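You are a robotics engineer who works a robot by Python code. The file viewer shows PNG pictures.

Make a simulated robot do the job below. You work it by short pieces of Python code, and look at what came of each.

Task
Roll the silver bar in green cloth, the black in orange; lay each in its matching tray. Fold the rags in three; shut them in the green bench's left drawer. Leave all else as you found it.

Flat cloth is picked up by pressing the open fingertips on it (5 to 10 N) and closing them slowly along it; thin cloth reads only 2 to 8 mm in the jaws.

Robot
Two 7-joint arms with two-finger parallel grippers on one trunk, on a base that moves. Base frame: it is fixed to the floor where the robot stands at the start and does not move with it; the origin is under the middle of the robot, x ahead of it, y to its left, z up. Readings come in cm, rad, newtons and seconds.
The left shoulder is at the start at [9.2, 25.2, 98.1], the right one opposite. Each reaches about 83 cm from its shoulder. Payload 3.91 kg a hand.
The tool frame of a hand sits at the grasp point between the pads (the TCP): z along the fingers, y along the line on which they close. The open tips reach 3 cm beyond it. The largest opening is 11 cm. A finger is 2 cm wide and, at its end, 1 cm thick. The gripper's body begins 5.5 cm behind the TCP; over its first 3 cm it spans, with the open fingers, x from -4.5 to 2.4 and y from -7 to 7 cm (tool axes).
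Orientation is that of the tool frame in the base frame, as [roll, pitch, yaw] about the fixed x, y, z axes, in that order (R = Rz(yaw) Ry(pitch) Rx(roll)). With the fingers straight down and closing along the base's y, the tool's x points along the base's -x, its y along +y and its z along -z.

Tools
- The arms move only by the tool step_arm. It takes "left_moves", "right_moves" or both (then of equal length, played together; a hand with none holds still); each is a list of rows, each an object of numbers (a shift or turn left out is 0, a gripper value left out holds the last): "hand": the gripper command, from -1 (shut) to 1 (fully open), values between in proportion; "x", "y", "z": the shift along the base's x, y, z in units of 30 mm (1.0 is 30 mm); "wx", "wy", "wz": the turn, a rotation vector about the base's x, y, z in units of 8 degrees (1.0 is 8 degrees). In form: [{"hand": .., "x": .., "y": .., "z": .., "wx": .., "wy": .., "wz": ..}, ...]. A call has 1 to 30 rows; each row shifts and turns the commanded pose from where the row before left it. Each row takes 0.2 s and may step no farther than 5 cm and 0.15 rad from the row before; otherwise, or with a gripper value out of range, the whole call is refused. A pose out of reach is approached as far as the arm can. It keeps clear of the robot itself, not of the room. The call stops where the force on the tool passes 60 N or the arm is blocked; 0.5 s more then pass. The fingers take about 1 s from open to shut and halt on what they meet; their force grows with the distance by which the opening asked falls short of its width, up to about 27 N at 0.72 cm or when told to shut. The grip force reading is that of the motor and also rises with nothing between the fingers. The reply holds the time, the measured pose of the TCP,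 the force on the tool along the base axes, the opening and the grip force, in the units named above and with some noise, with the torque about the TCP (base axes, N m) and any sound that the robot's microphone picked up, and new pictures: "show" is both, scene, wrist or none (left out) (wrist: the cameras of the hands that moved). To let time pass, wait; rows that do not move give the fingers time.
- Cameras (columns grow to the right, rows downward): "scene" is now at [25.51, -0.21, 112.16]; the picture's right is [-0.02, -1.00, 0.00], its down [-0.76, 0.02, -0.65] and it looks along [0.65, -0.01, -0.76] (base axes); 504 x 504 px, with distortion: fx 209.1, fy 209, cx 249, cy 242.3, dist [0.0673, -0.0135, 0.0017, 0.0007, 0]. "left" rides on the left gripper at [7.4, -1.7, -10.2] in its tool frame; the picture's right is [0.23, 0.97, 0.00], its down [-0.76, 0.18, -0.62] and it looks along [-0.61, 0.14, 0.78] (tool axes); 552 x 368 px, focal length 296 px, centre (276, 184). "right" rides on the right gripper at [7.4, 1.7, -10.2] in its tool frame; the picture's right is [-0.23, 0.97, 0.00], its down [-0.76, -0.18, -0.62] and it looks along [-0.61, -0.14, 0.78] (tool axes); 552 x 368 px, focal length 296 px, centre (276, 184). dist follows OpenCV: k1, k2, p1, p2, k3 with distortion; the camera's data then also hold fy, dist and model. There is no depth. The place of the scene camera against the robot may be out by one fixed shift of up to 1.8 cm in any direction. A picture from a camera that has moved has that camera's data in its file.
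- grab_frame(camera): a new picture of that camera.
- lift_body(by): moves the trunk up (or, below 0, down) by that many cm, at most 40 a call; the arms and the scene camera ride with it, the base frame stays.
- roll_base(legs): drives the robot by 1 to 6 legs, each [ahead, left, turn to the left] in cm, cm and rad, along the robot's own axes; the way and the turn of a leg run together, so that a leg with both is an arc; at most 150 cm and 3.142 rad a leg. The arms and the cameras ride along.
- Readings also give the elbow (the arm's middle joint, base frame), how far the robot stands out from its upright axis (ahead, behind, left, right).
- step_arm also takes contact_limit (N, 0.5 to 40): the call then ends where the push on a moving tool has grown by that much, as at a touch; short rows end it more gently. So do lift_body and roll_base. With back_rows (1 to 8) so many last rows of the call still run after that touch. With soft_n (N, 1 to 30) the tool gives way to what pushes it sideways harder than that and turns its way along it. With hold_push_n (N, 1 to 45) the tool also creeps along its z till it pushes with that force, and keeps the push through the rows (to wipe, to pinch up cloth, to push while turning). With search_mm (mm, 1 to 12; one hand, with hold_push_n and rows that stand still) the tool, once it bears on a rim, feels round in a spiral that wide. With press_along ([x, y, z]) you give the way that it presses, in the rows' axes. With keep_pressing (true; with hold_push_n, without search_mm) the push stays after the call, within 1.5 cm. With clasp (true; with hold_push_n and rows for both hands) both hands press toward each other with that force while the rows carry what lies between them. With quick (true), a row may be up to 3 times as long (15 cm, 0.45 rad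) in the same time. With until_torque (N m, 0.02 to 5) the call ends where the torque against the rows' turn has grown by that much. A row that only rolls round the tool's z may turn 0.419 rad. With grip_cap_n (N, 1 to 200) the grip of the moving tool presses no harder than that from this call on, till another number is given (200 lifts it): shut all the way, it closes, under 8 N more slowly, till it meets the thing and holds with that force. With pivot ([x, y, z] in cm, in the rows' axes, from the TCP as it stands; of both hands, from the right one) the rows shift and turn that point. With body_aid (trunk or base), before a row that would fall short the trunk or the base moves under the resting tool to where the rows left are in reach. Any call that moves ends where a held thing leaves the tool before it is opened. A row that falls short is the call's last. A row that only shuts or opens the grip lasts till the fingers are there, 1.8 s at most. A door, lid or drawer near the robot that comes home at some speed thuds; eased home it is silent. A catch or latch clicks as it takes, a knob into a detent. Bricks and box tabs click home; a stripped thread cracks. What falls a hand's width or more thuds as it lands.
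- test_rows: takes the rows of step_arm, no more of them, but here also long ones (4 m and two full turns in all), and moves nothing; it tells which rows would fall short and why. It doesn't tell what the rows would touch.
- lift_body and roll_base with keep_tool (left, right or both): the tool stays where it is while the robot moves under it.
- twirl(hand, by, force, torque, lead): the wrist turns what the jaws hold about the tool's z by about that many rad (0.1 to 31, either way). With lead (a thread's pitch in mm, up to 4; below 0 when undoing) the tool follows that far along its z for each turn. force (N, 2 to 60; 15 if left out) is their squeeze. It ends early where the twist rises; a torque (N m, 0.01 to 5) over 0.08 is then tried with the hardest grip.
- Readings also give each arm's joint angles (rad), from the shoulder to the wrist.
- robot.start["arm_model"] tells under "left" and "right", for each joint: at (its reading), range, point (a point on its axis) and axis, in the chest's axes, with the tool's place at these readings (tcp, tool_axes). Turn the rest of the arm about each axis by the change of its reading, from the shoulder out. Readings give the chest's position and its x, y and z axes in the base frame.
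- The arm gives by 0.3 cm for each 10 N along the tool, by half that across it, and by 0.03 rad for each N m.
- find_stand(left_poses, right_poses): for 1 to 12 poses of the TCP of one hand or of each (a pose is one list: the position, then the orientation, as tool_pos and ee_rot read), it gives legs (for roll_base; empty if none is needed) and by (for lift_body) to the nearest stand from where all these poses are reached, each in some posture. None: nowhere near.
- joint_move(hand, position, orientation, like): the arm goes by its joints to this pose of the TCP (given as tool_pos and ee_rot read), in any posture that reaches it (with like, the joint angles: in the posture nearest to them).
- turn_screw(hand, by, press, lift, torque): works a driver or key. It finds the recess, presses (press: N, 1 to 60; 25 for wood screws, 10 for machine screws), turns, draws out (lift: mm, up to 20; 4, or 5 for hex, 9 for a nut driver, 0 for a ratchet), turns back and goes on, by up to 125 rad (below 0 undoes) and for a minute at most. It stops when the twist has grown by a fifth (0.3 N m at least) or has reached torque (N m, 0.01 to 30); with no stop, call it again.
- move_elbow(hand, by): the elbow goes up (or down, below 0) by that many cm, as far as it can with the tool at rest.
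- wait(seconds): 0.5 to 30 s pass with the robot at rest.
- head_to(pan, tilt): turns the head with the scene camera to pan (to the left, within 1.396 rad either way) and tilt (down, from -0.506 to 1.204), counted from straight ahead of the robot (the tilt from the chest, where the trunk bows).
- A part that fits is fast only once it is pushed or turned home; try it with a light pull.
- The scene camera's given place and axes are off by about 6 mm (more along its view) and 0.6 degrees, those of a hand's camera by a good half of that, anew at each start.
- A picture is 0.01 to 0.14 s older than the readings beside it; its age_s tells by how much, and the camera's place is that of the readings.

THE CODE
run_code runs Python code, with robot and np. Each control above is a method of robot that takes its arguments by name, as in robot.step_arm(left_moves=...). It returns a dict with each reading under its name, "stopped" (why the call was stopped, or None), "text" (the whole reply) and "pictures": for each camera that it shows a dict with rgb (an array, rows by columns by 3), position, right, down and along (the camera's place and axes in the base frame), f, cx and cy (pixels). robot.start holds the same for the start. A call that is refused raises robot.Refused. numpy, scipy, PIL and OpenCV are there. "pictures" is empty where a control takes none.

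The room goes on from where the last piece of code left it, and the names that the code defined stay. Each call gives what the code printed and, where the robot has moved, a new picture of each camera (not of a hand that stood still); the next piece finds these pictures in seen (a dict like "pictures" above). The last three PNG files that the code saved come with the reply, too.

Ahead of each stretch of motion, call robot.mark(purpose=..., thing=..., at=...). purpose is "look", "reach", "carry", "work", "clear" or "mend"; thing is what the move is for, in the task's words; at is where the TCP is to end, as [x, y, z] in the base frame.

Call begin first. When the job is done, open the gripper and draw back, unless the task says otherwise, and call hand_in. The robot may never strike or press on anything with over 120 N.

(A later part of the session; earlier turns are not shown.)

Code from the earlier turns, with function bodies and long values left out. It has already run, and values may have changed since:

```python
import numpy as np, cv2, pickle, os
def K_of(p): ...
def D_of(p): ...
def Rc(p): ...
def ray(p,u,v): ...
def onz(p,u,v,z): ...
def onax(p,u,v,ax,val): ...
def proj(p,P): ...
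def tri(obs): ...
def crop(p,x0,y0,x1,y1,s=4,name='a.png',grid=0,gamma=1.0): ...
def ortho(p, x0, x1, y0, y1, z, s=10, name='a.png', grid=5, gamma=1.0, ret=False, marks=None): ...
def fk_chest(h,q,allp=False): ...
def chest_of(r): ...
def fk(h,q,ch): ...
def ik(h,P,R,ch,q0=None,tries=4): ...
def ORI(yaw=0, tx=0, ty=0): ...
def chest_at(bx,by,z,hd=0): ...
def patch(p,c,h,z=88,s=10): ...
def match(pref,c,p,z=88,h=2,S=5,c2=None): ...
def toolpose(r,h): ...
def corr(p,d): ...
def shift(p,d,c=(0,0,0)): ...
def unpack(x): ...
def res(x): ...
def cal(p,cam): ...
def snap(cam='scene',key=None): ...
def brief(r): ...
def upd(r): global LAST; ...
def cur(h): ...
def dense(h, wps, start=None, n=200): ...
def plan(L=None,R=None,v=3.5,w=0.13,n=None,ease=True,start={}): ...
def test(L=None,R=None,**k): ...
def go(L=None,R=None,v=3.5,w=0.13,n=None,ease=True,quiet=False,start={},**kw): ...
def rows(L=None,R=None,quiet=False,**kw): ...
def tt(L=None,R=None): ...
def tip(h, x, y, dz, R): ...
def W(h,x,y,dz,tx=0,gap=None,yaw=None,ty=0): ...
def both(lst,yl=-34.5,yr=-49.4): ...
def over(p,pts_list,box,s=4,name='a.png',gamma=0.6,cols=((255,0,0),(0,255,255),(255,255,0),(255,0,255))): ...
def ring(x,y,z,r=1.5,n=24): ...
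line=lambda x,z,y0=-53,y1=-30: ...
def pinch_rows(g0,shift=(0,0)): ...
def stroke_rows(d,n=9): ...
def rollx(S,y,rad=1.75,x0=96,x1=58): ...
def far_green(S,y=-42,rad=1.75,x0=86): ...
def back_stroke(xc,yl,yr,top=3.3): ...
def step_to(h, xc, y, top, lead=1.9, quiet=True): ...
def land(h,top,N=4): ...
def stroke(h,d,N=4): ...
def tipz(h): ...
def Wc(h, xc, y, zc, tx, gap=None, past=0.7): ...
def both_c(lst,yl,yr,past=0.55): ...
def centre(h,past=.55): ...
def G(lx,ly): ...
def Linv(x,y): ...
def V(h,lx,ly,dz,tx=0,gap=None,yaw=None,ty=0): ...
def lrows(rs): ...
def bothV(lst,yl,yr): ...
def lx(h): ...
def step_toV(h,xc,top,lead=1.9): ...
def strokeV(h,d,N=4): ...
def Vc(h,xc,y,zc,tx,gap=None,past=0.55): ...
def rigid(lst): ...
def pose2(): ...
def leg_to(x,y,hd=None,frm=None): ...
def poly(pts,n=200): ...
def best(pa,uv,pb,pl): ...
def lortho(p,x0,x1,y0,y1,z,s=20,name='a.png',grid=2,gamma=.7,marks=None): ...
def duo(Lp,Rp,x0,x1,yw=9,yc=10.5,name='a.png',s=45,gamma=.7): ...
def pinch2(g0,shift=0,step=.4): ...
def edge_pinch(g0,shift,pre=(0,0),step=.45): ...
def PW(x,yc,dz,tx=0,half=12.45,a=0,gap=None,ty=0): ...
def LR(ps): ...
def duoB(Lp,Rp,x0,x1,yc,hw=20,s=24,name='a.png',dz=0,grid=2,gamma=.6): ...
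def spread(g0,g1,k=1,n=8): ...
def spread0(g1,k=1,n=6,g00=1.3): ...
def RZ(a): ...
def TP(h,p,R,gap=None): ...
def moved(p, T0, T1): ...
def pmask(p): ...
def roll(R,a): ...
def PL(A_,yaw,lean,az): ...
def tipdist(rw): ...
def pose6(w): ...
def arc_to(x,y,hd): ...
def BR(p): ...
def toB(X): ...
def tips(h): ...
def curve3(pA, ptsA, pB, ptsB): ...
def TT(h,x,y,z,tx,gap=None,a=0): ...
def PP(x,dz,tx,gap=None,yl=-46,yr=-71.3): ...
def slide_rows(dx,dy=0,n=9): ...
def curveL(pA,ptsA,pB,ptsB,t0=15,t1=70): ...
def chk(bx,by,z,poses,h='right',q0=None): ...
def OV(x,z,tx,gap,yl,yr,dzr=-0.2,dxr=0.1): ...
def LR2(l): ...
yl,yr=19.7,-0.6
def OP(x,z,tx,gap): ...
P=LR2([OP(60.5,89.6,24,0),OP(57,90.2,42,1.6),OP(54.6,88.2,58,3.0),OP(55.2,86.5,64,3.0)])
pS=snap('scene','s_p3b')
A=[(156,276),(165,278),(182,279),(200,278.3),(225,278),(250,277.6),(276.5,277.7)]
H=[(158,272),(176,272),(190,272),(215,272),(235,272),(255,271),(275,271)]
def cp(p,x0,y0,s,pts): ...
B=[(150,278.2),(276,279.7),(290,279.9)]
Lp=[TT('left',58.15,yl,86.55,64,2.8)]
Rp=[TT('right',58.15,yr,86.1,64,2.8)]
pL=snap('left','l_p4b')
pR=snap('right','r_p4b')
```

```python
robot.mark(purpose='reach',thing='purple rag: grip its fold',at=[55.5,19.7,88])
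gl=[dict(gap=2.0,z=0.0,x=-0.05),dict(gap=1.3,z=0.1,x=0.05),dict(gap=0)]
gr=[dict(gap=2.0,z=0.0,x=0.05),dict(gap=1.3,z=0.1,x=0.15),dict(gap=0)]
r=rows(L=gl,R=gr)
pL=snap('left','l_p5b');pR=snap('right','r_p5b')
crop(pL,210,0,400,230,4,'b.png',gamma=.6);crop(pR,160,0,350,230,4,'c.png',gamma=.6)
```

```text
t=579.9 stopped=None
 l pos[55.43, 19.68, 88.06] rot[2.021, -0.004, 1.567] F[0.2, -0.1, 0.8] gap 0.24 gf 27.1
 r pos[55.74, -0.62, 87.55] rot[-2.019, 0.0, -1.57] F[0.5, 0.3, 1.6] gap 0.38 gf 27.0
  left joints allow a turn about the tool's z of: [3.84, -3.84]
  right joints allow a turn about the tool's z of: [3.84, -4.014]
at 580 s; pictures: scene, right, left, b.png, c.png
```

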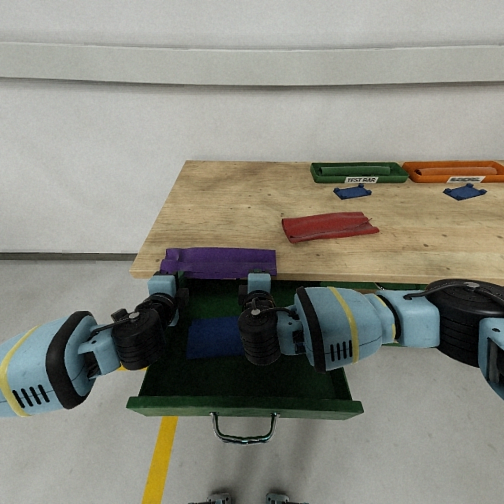

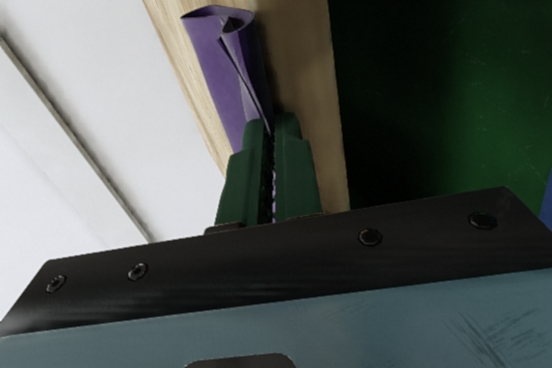

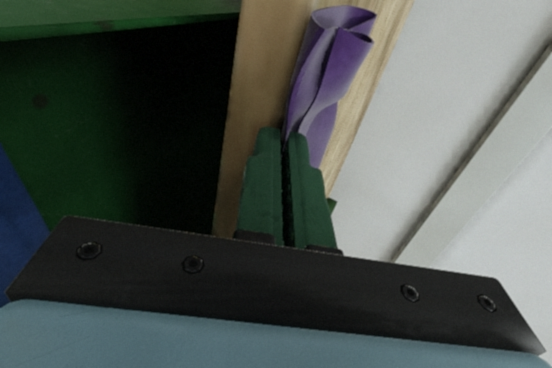

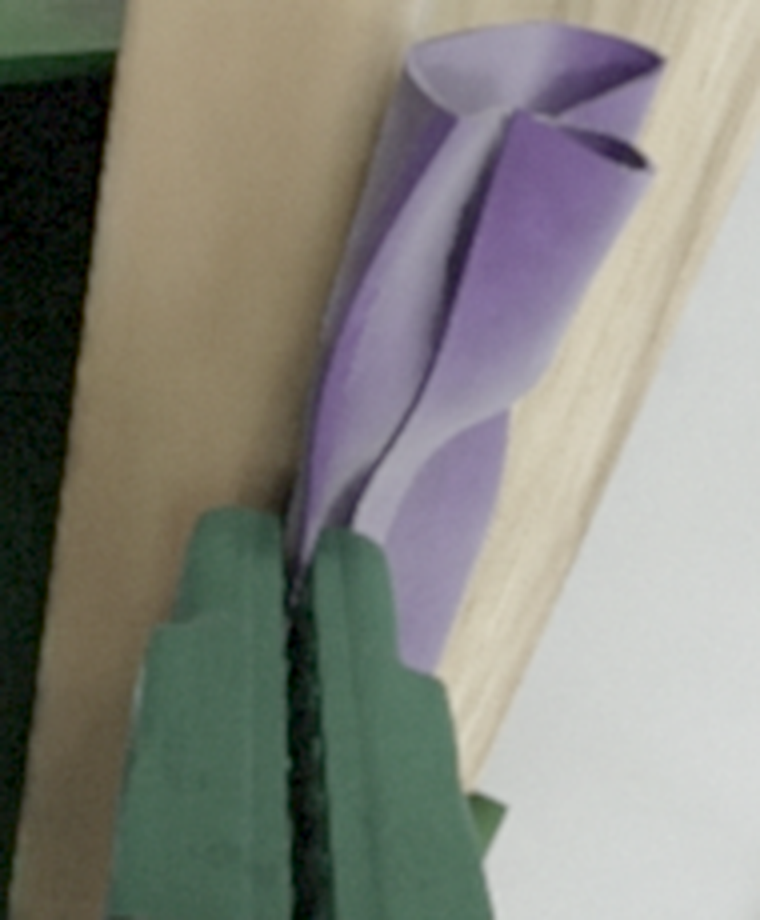

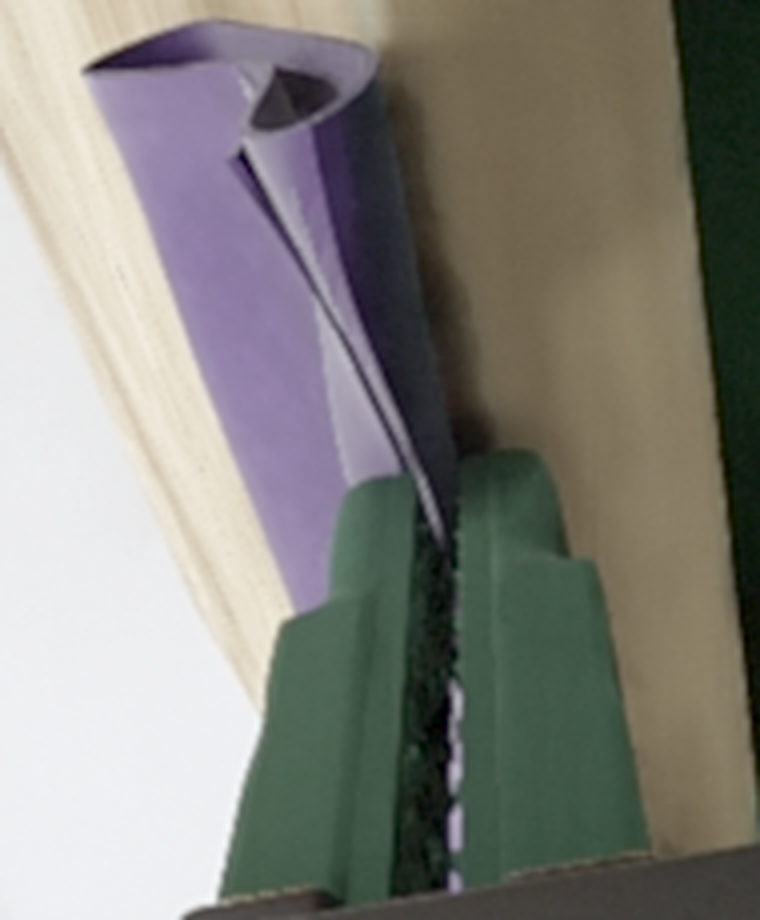

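```python
def OQ(x,z,tx,gap=0): return OV(x,z,tx,gap,yl,yr,dzr=-0.4,dxr=0.1)
P=LR2([OQ(58.5,88.4,55),OQ(59.6,90.8,38),OQ(61.4,92.4,20),OQ(63.2,92.9,4)])
if 'every row' in tt(**P):
    robot.mark(purpose='mend',thing='purple rag: let its doubled hem fall open',at=list(P['L'][-1][0]))
    r=go(**P,v=1.5,w=0.11)
pL=snap('left','l_p6b');pR=snap('right','r_p6b');pS=snap('scene','s_p6b')
crop(pL,160,0,480,240,3,'b.png',gamma=.6);crop(pR,100,0,420,240,3,'c.png',gamma=.6)
crop(pS,140,200,300,300,7,'a.png',gamma=.6)
```

```text
8 rows: every row is in reach
t=582.8 stopped=None
 l pos[63.05, 19.73, 95.84] rot[3.072, 0.003, 1.569] F[-0.1, 0.0, -0.2] gap 0.24 gf 27.8
 r pos[63.03, -0.54, 95.44] rot[-3.077, 0.002, -1.572] F[0.1, 0.5, -0.2] gap 0.35 gf 27.2
  left joints allow a turn about the tool's z of: [2.269, -3.84]
  right joints allow a turn about the tool's z of: [3.84, -2.443]
at 583 s; pictures: scene, right, left, b.png, c.png, a.png
```

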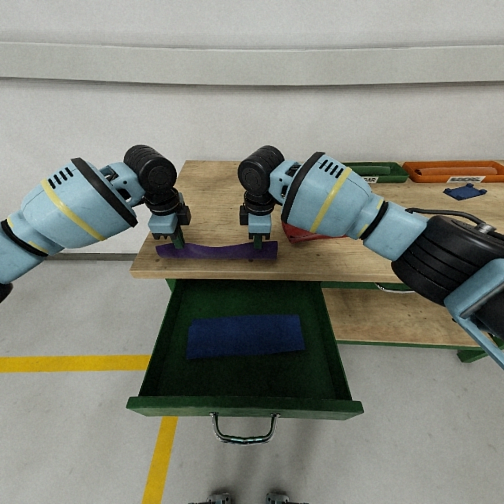

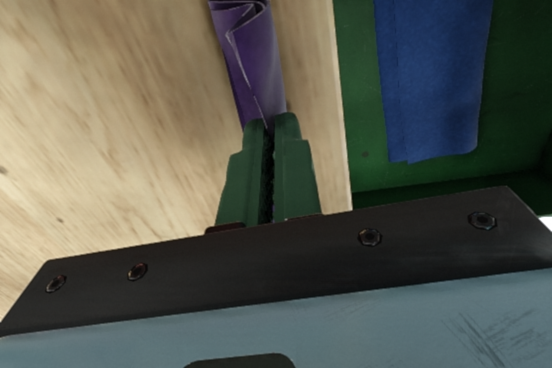

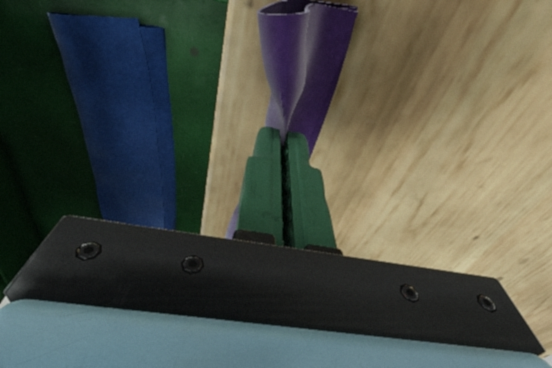

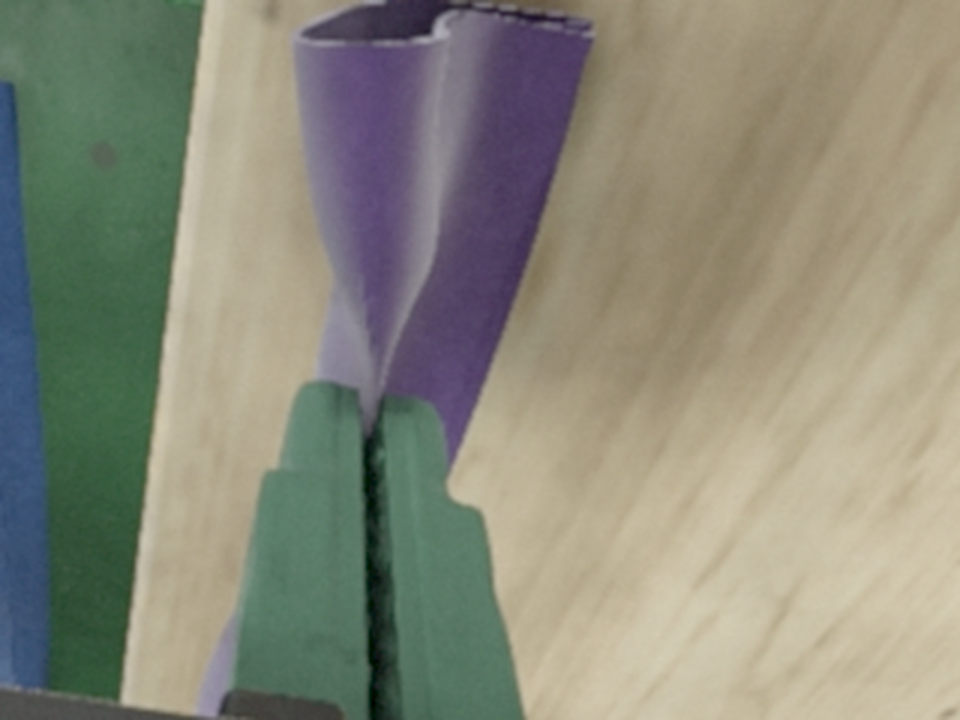

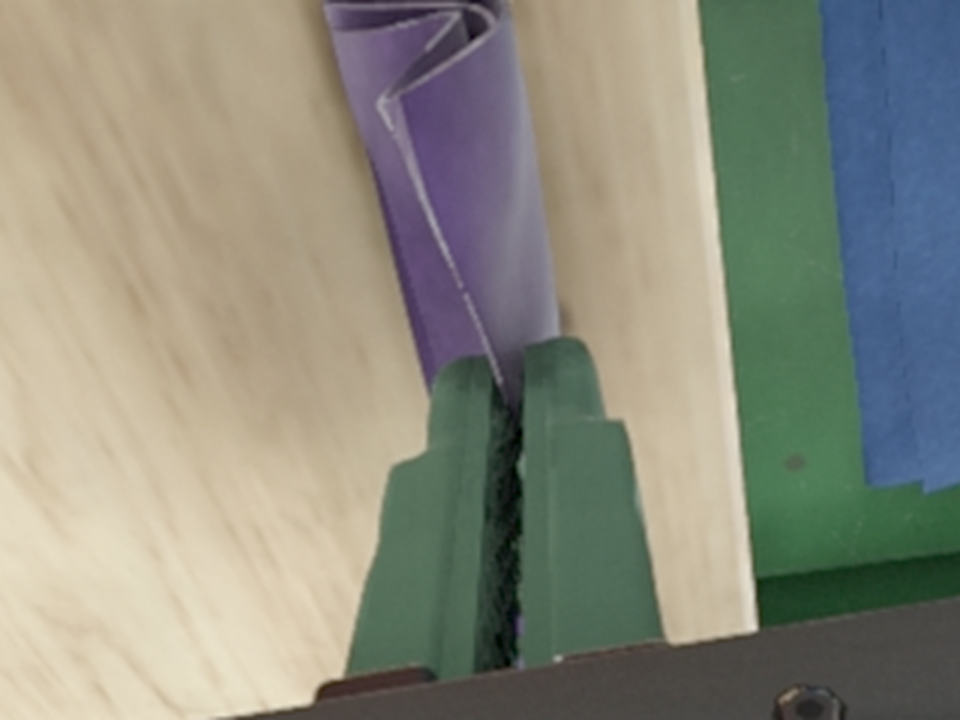

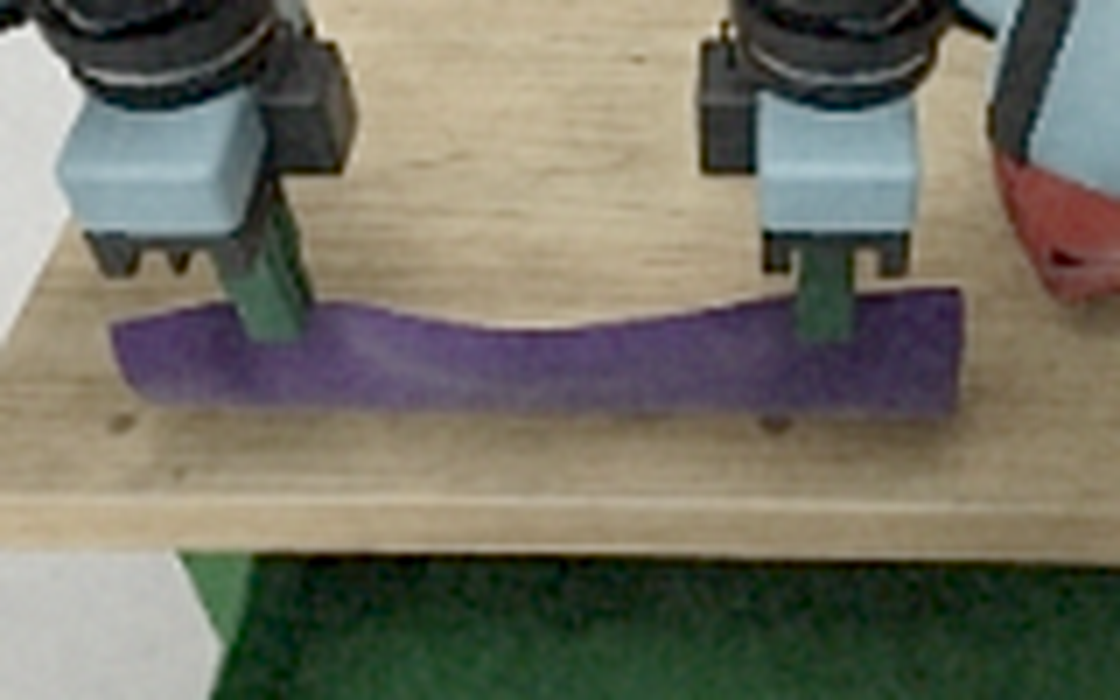

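```python
def avg(cam,n=6):
    ps=[snap(cam) for i in range(n)];q=dict(ps[0]);q['rgb']=np.mean([np.asarray(x['rgb'],float) for x in ps],0).astype(np.uint8);return q
qR=avg('right');qL=avg('left')
crop(qR,195,0,305,140,8,'b.png',gamma=.6);crop(qL,245,0,370,150,7,'c.png',gamma=.6)
```

```text
at 583 s; pictures: b.png, c.png
```

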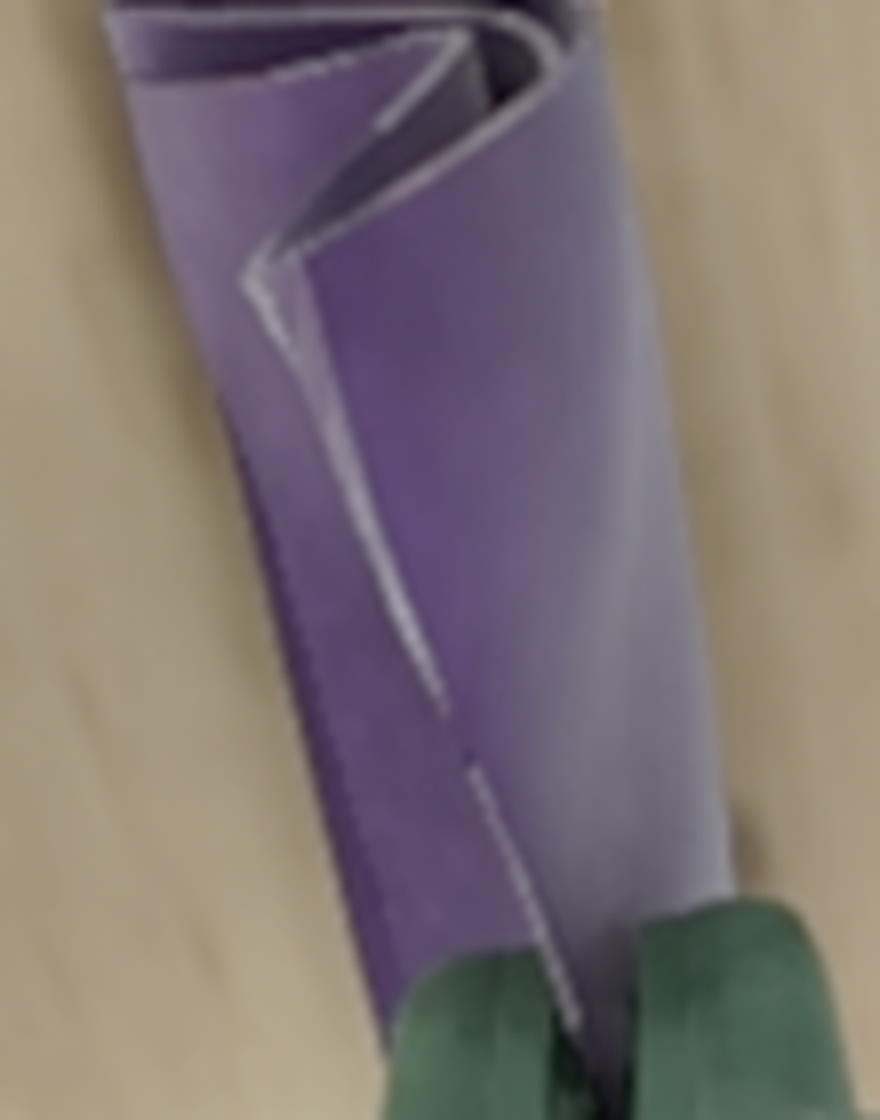

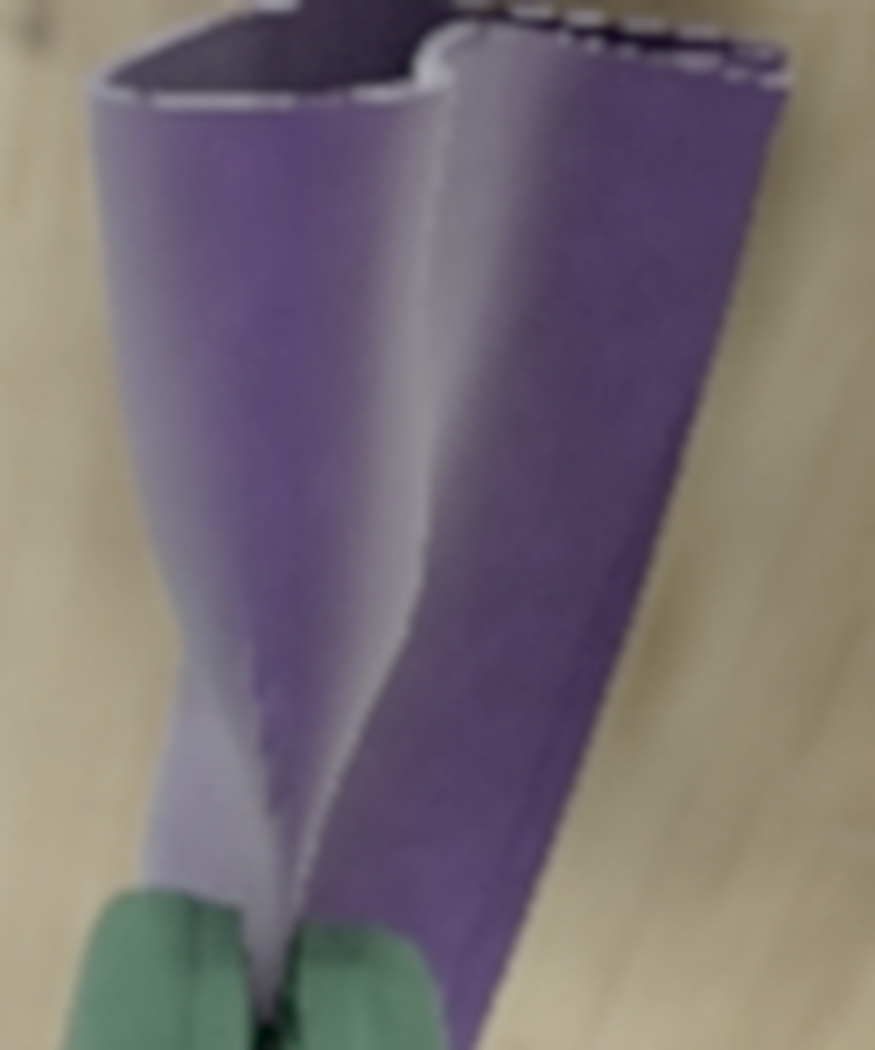

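```python
P=LR2([OQ(61,92.2,22),OQ(58.8,90.4,42),OQ(57.2,88.2,60),OQ(56.4,86.6,74)])
P5=LR2([OQ(56.4,85.9,78,4.6),OQ(58.2,85.9,78,4.6)])
if 'every row' in tt(L=P['L']+P5['L'],R=P['R']+P5['R']):
    robot.mark(purpose='mend',thing='purple rag: lay it back to grip all three layers',at=list(P['L'][-1][0]))
    r=go(**P,v=1.5,w=0.125)
pL=snap('left','l_p7b');pR=snap('right','r_p7b');pS=snap('scene','s_p7b')
crop(pL,160,0,480,240,3,'b.png',gamma=.6);crop(pR,100,0,420,240,3,'c.png',gamma=.6)
crop(pS,140,220,300,300,7,'a.png',gamma=.6)
```

```text
10 rows: every row is in reach
t=585.8 stopped=None
 l pos[53.45, 19.67, 87.44] rot[1.855, 0.005, 1.573] F[-0.1, -0.3, 0.2] gap 0.22 gf 27.4
 r pos[53.63, -0.65, 87.01] rot[-1.852, 0.002, -1.57] F[0.4, 0.4, -0.3] gap 0.35 gf 27.5
  left joints allow a turn about the tool's z of: [3.84, -4.363]
  right joints allow a turn about the tool's z of: [3.665, -4.014]
at 586 s; pictures: scene, right, left, b.png, c.png, a.png
```

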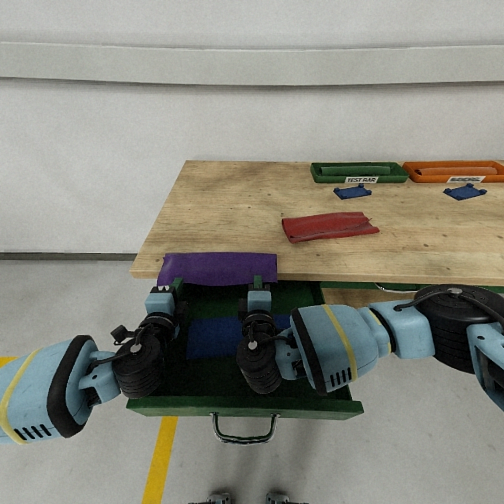

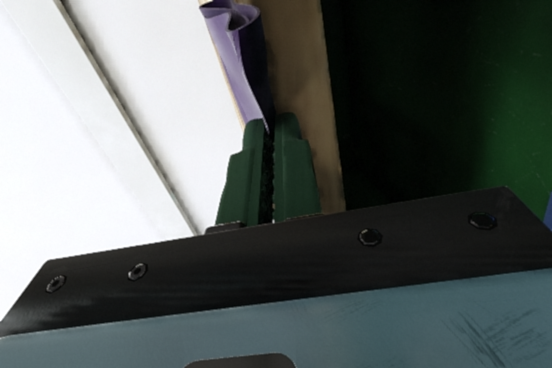

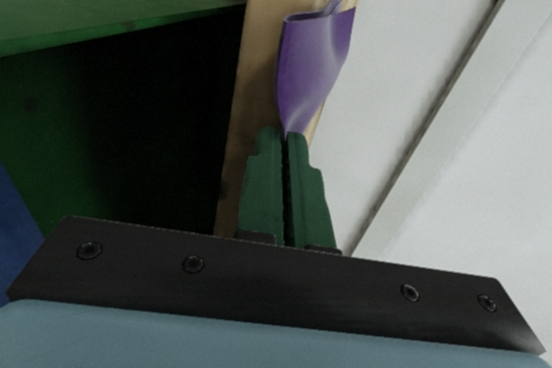

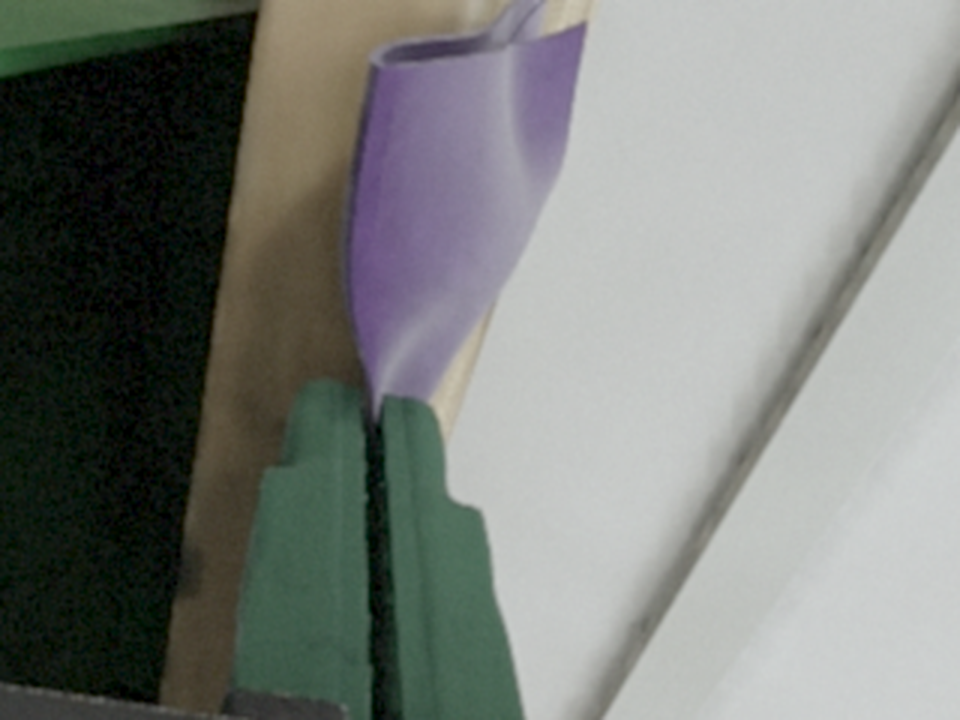

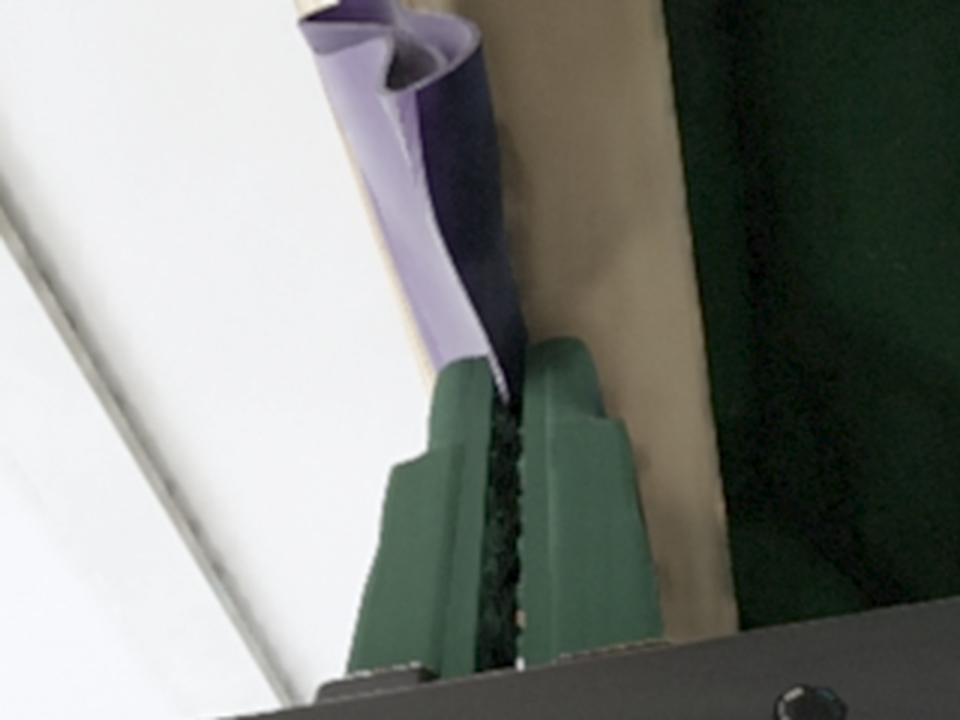

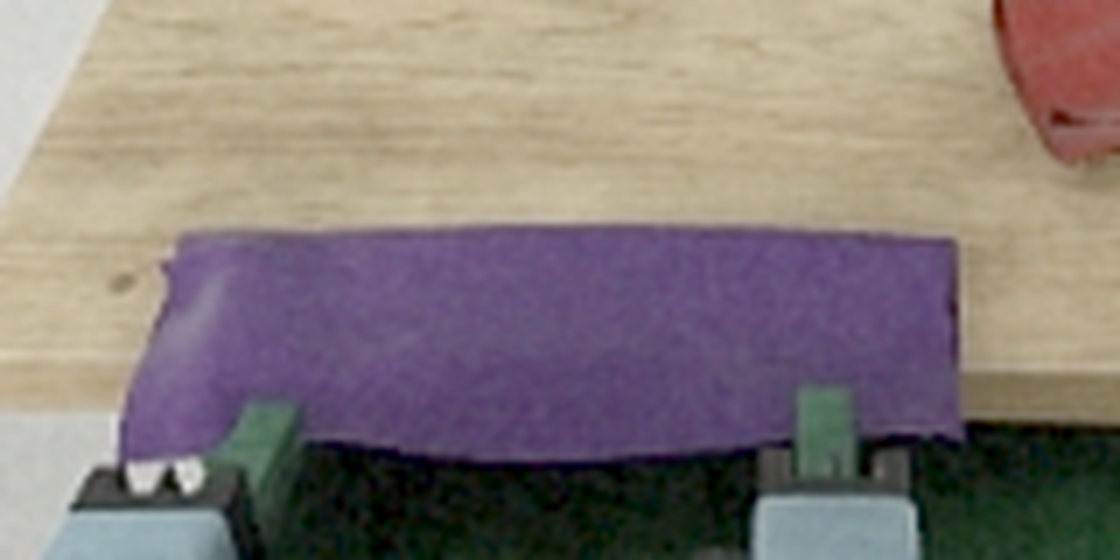

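```python
robot.mark(purpose='mend',thing='purple rag: grip all three layers',at=[55.3,19.3,86.6])
r=go(L=[TT('left',56.4,yl,85.9,78,4.6)],R=[TT('right',56.5,yr,85.5,78,4.6)],n=4)
pL=snap('left','l_p8b');pR=snap('right','r_p8b');pS=snap('scene','s_p8b')
crop(pL,160,0,480,240,3,'b.png',gamma=.6);crop(pR,100,0,420,240,3,'c.png',gamma=.6)
crop(pS,140,220,300,300,7,'a.png',gamma=.6,grid=10)
```

```text
t=587.0 stopped=None
 l pos[53.53, 19.68, 86.46] rot[1.78, -0.003, 1.573] F[-0.3, 0.3, 0.1] gap 4.62 gf 0.1
 r pos[53.61, -0.58, 86.12] rot[-1.78, -0.007, -1.572] F[0.2, 0.7, -0.4] gap 4.64 gf 0.1
  left joints allow a turn about the tool's z of: [3.84, -4.189]
  right joints allow a turn about the tool's z of: [3.491, -4.014]
at 587 s; pictures: scene, right, left, b.png, c.png, a.png
```

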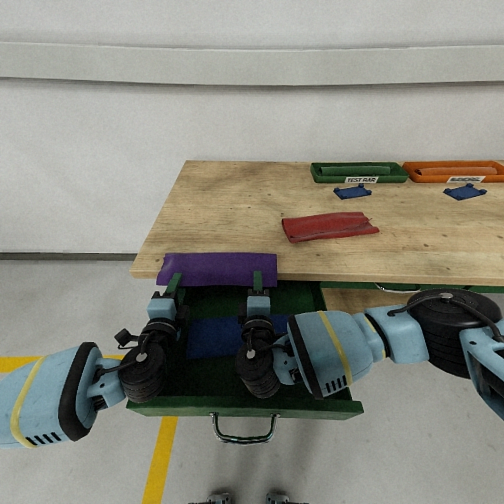

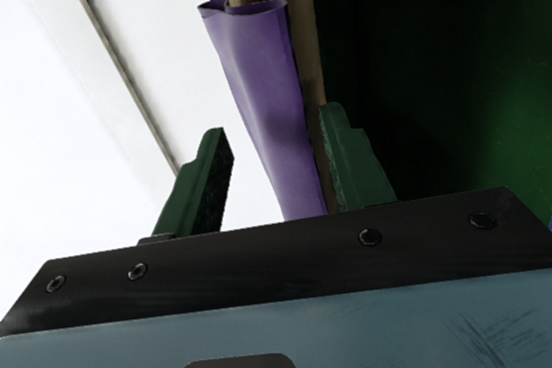

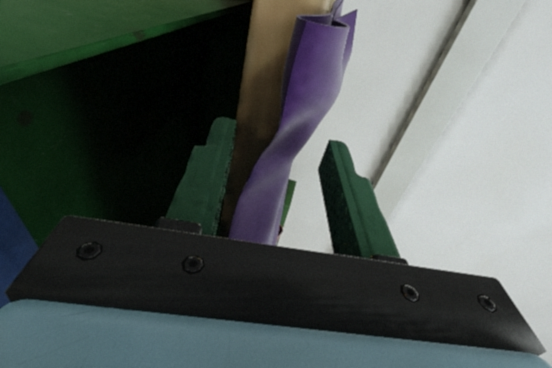

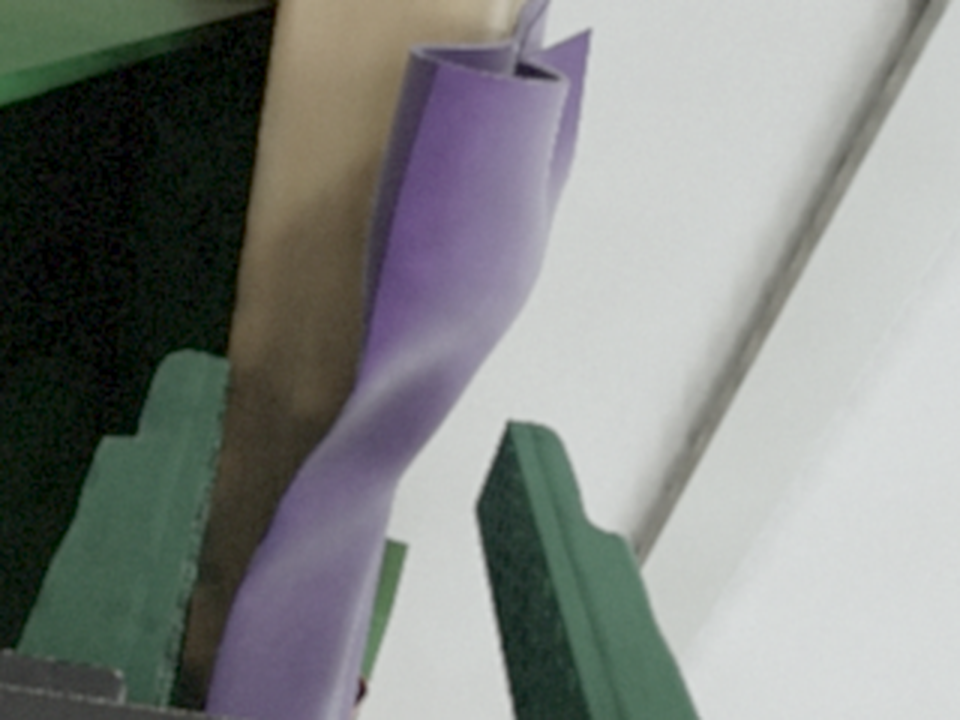

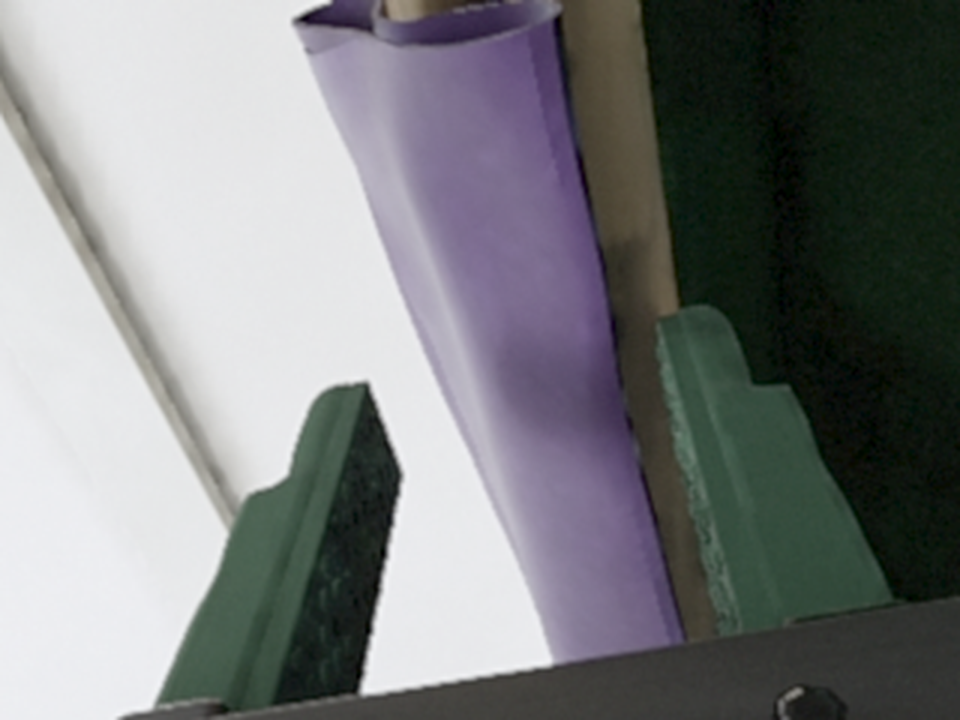

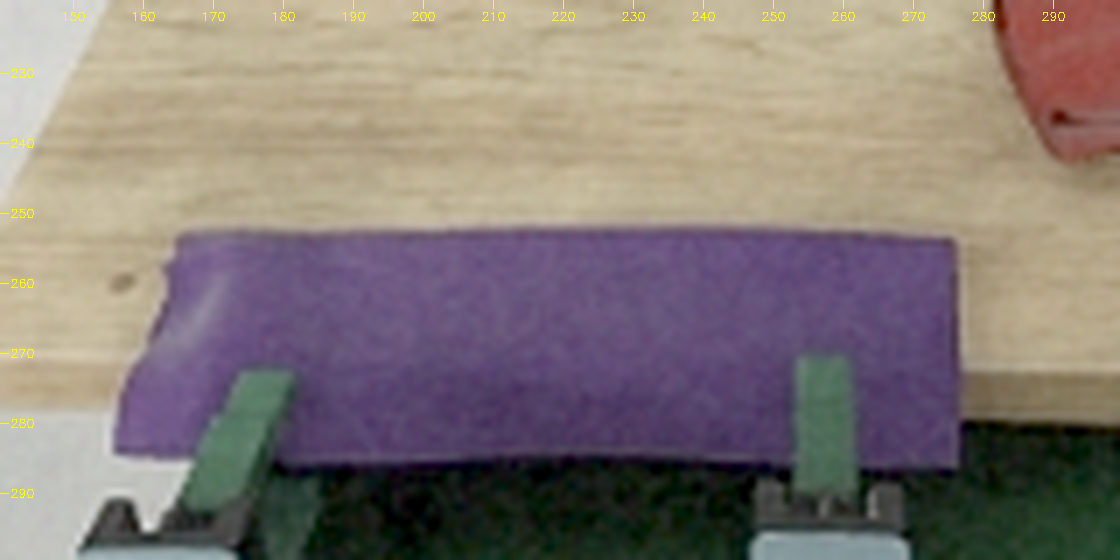

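```python
A=[(156,284.5),(170,285),(185,286),(200,285.7),(225,284.7),(245,285.6),(265,286.3),(276.5,286.3)]
print('L',curve3(pS,A,pL,cp(pL,160,0,3,[(415,48),(370,290),(335,420),(270,530),(230,620)])))
print('R',curve3(pS,A,pR,cp(pR,100,0,3,[(562,10),(590,180),(615,330),(645,480)])))
r=go(L=[TT('left',58.4,19.2,85.8,78,4.6)],R=[TT('right',58.3,yr,85.3,78,4.6)],n=3,contact_limit=4)
if not r['stopped']:
    g=[dict(gap=3.6,z=0.2),dict(gap=2.6,z=0.3),dict(gap=1.6,z=0.35),dict(gap=0)]
    r=rows(L=g,R=g)
pL=snap('left','l_p9b');pR=snap('right','r_p9b');pS=snap('scene','s_p9b')
crop(pL,160,0,480,240,3,'b.png',gamma=.6);crop(pR,100,0,420,240,3,'c.png',gamma=.6)
crop(pS,140,220,300,300,7,'a.png',gamma=.6,grid=10)
```

```text
L [[55.22 25.58 85.52]
 [54.95 22.71 85.73]
 [54.83 20.72 85.72]
 [55.02 18.26 85.1 ]
 [55.35 15.72 84.68]]
R [[55.74 -5.97 84.05]
 [55.69 -3.93 84.08]
 [55.7  -1.68 84.11]
 [55.84  1.26 84.02]]
t=588.3 stopped=None
 l pos[55.41, 19.23, 86.5] rot[1.78, -0.003, 1.573] F[0.0, 0.1, 0.2] gap 4.62 gf 0.0
 r pos[55.38, -0.6, 85.95] rot[-1.78, 0.002, -1.573] F[0.1, 0.6, -0.3] gap 4.64 gf 0.0
  left joints allow a turn about the tool's z of: [3.84, -4.189]
  right joints allow a turn about the tool's z of: [3.491, -4.014]
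t=594.5 stopped=None
 l pos[55.4, 19.25, 87.34] rot[1.78, -0.002, 1.573] F[0.1, 0.1, -0.3] gap 0.35 gf 6.5
 r pos[55.36, -0.61, 86.75] rot[-1.782, 0.002, -1.573] F[0.5, 0.4, -0.4] gap 0.38 gf 26.6
  left joints allow a turn about the tool's z of: [3.84, -4.189]
  right joints allow a turn about the tool's z of: [3.491, -4.014]
at 595 s; pictures: scene, right, left, b.png, c.png, a.png
```

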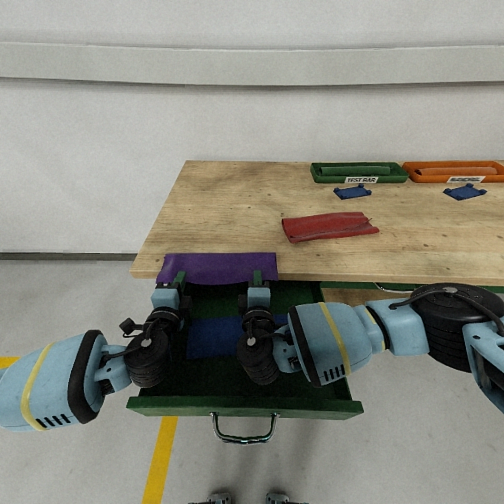

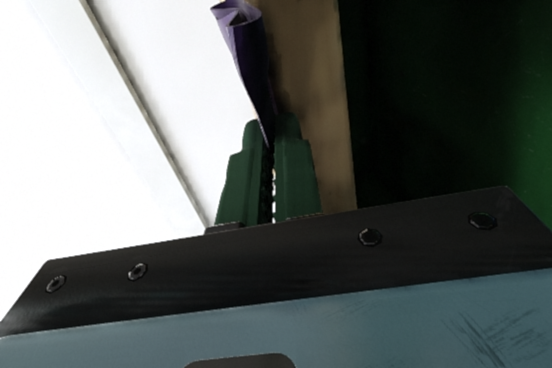

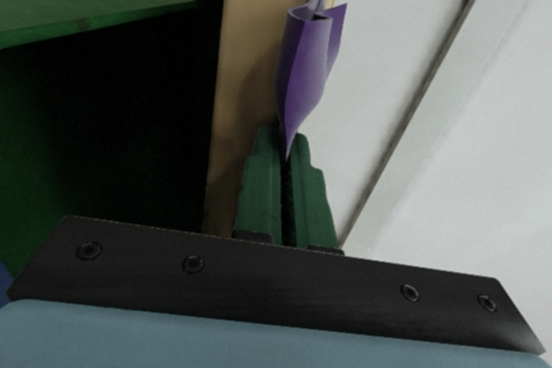

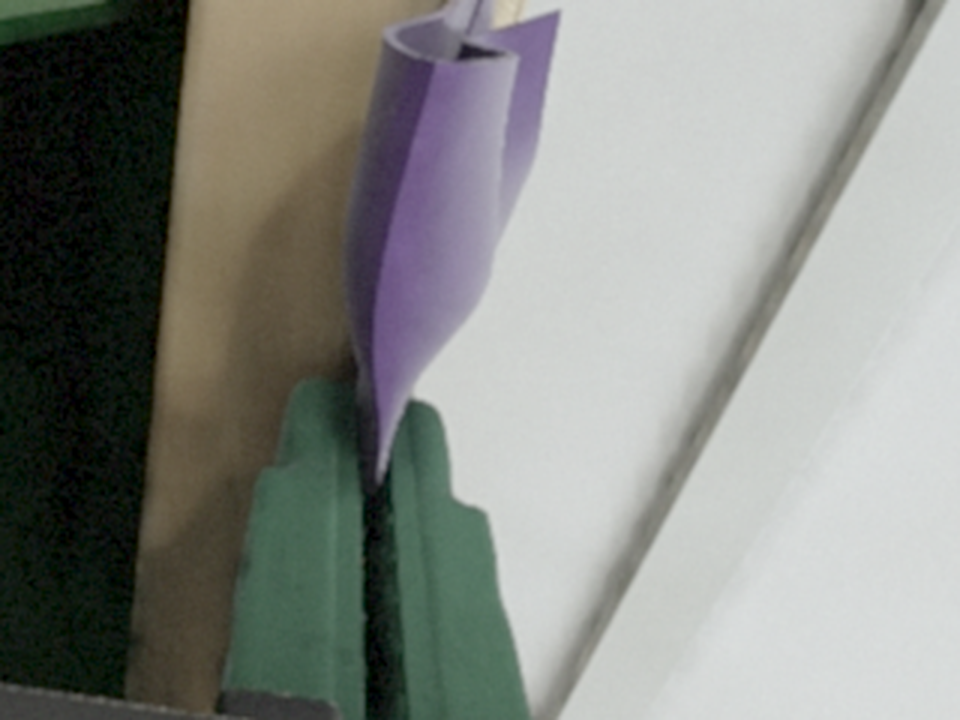

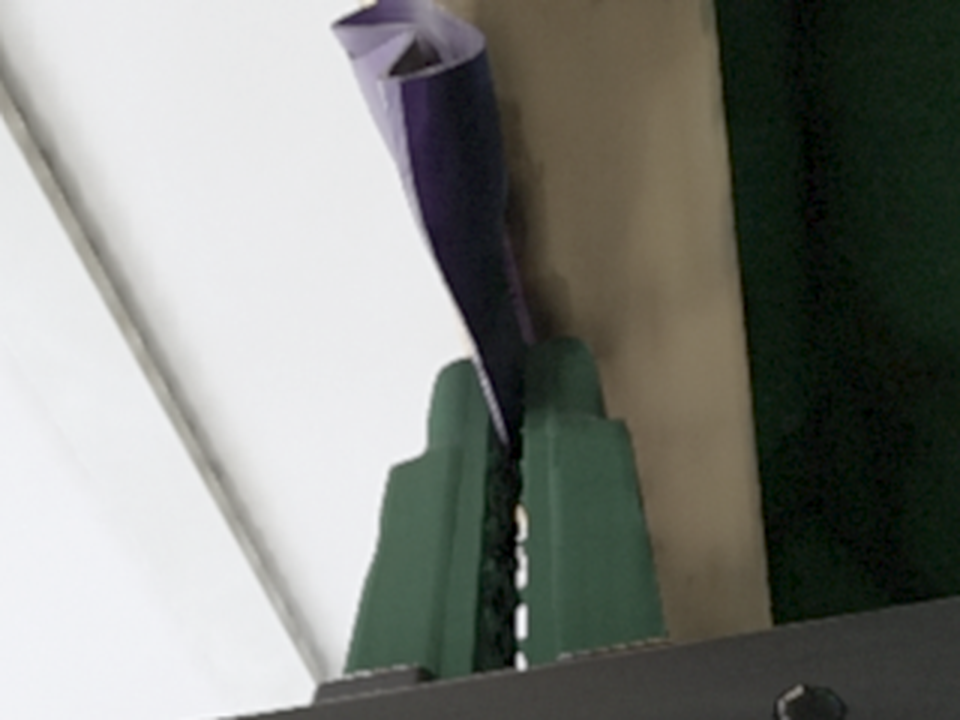

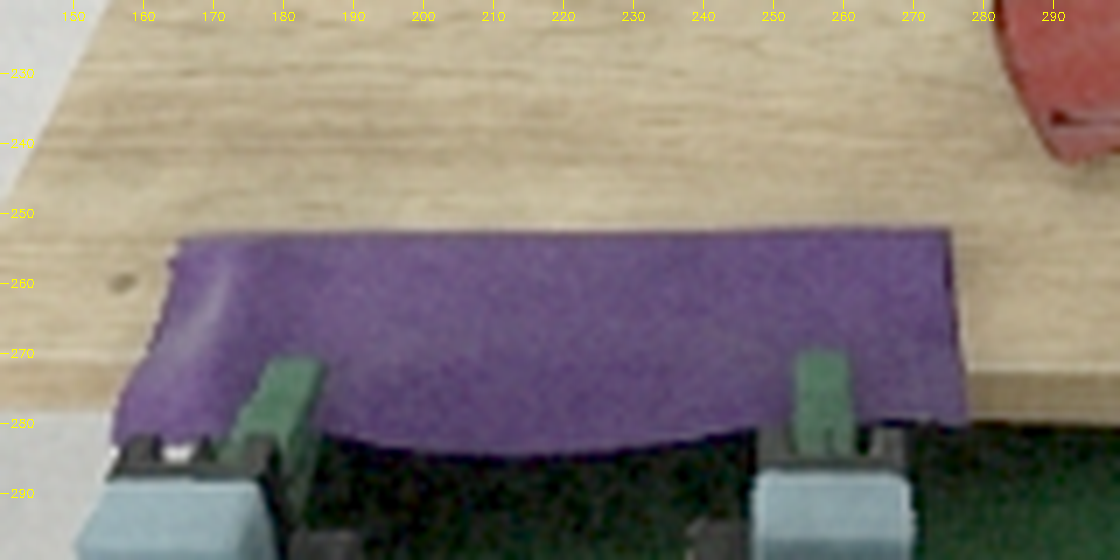

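```python
def OY(x,z,tx,dy,gap=0): return OV(x,z,tx,gap,19.25+dy,-0.6+dy,dzr=-0.45,dxr=-0.05)
P=LR2([OY(58.2,88.8,73,0),OY(57.2,92.5,63,-0.3),OY(54.6,94.6,56,-3),OY(53.0,92,53,-6.5),OY(53.0,87,50,-7.5),OY(54,80.8,48,-7.5)])
P2=LR2([OY(53.6,79,47,-7.5),OY(51.8,76.6,44,-7.5),OY(49.6,74.7,41,-7.5),OY(48,73.7,38,-7.5)])
if 'every row' in tt(L=P['L']+P2['L'],R=P['R']+P2['R']):
    robot.mark(purpose='carry',thing='purple rag into the left drawer',at=list(P2['L'][-1][0]))
    rw,_=plan(P['L'][:3],P['R'][:3],1.8,0.13,None,True,{})
    for k in rw:
        for ro in rw[k]: ro['hand']=-1.0
    r=upd(robot.step_arm(**rw));brief(r)
pL=snap('left','l_p10');pR=snap('right','r_p10');pS=snap('scene','s_p10')
crop(pL,160,0,480,240,3,'b.png',gamma=.6);crop(pR,100,0,420,240,3,'c.png',gamma=.6)
```

```text
9 rows: every row is in reach
t=596.6 stopped=None
 l pos[52.13, 16.3, 96.2] rot[2.159, -0.002, 1.564] F[0.0, 0.1, -0.4] gap 0.35 gf 6.6
 r pos[52.03, -3.56, 95.8] rot[-2.157, -0.002, -1.574] F[0.3, 0.7, -0.6] gap 0.38 gf 26.8
  left joints allow a turn about the tool's z of: [3.84, -3.491]
  right joints allow a turn about the tool's z of: [3.84, -3.491]
at 597 s; pictures: scene, right, left, b.png, c.png
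```

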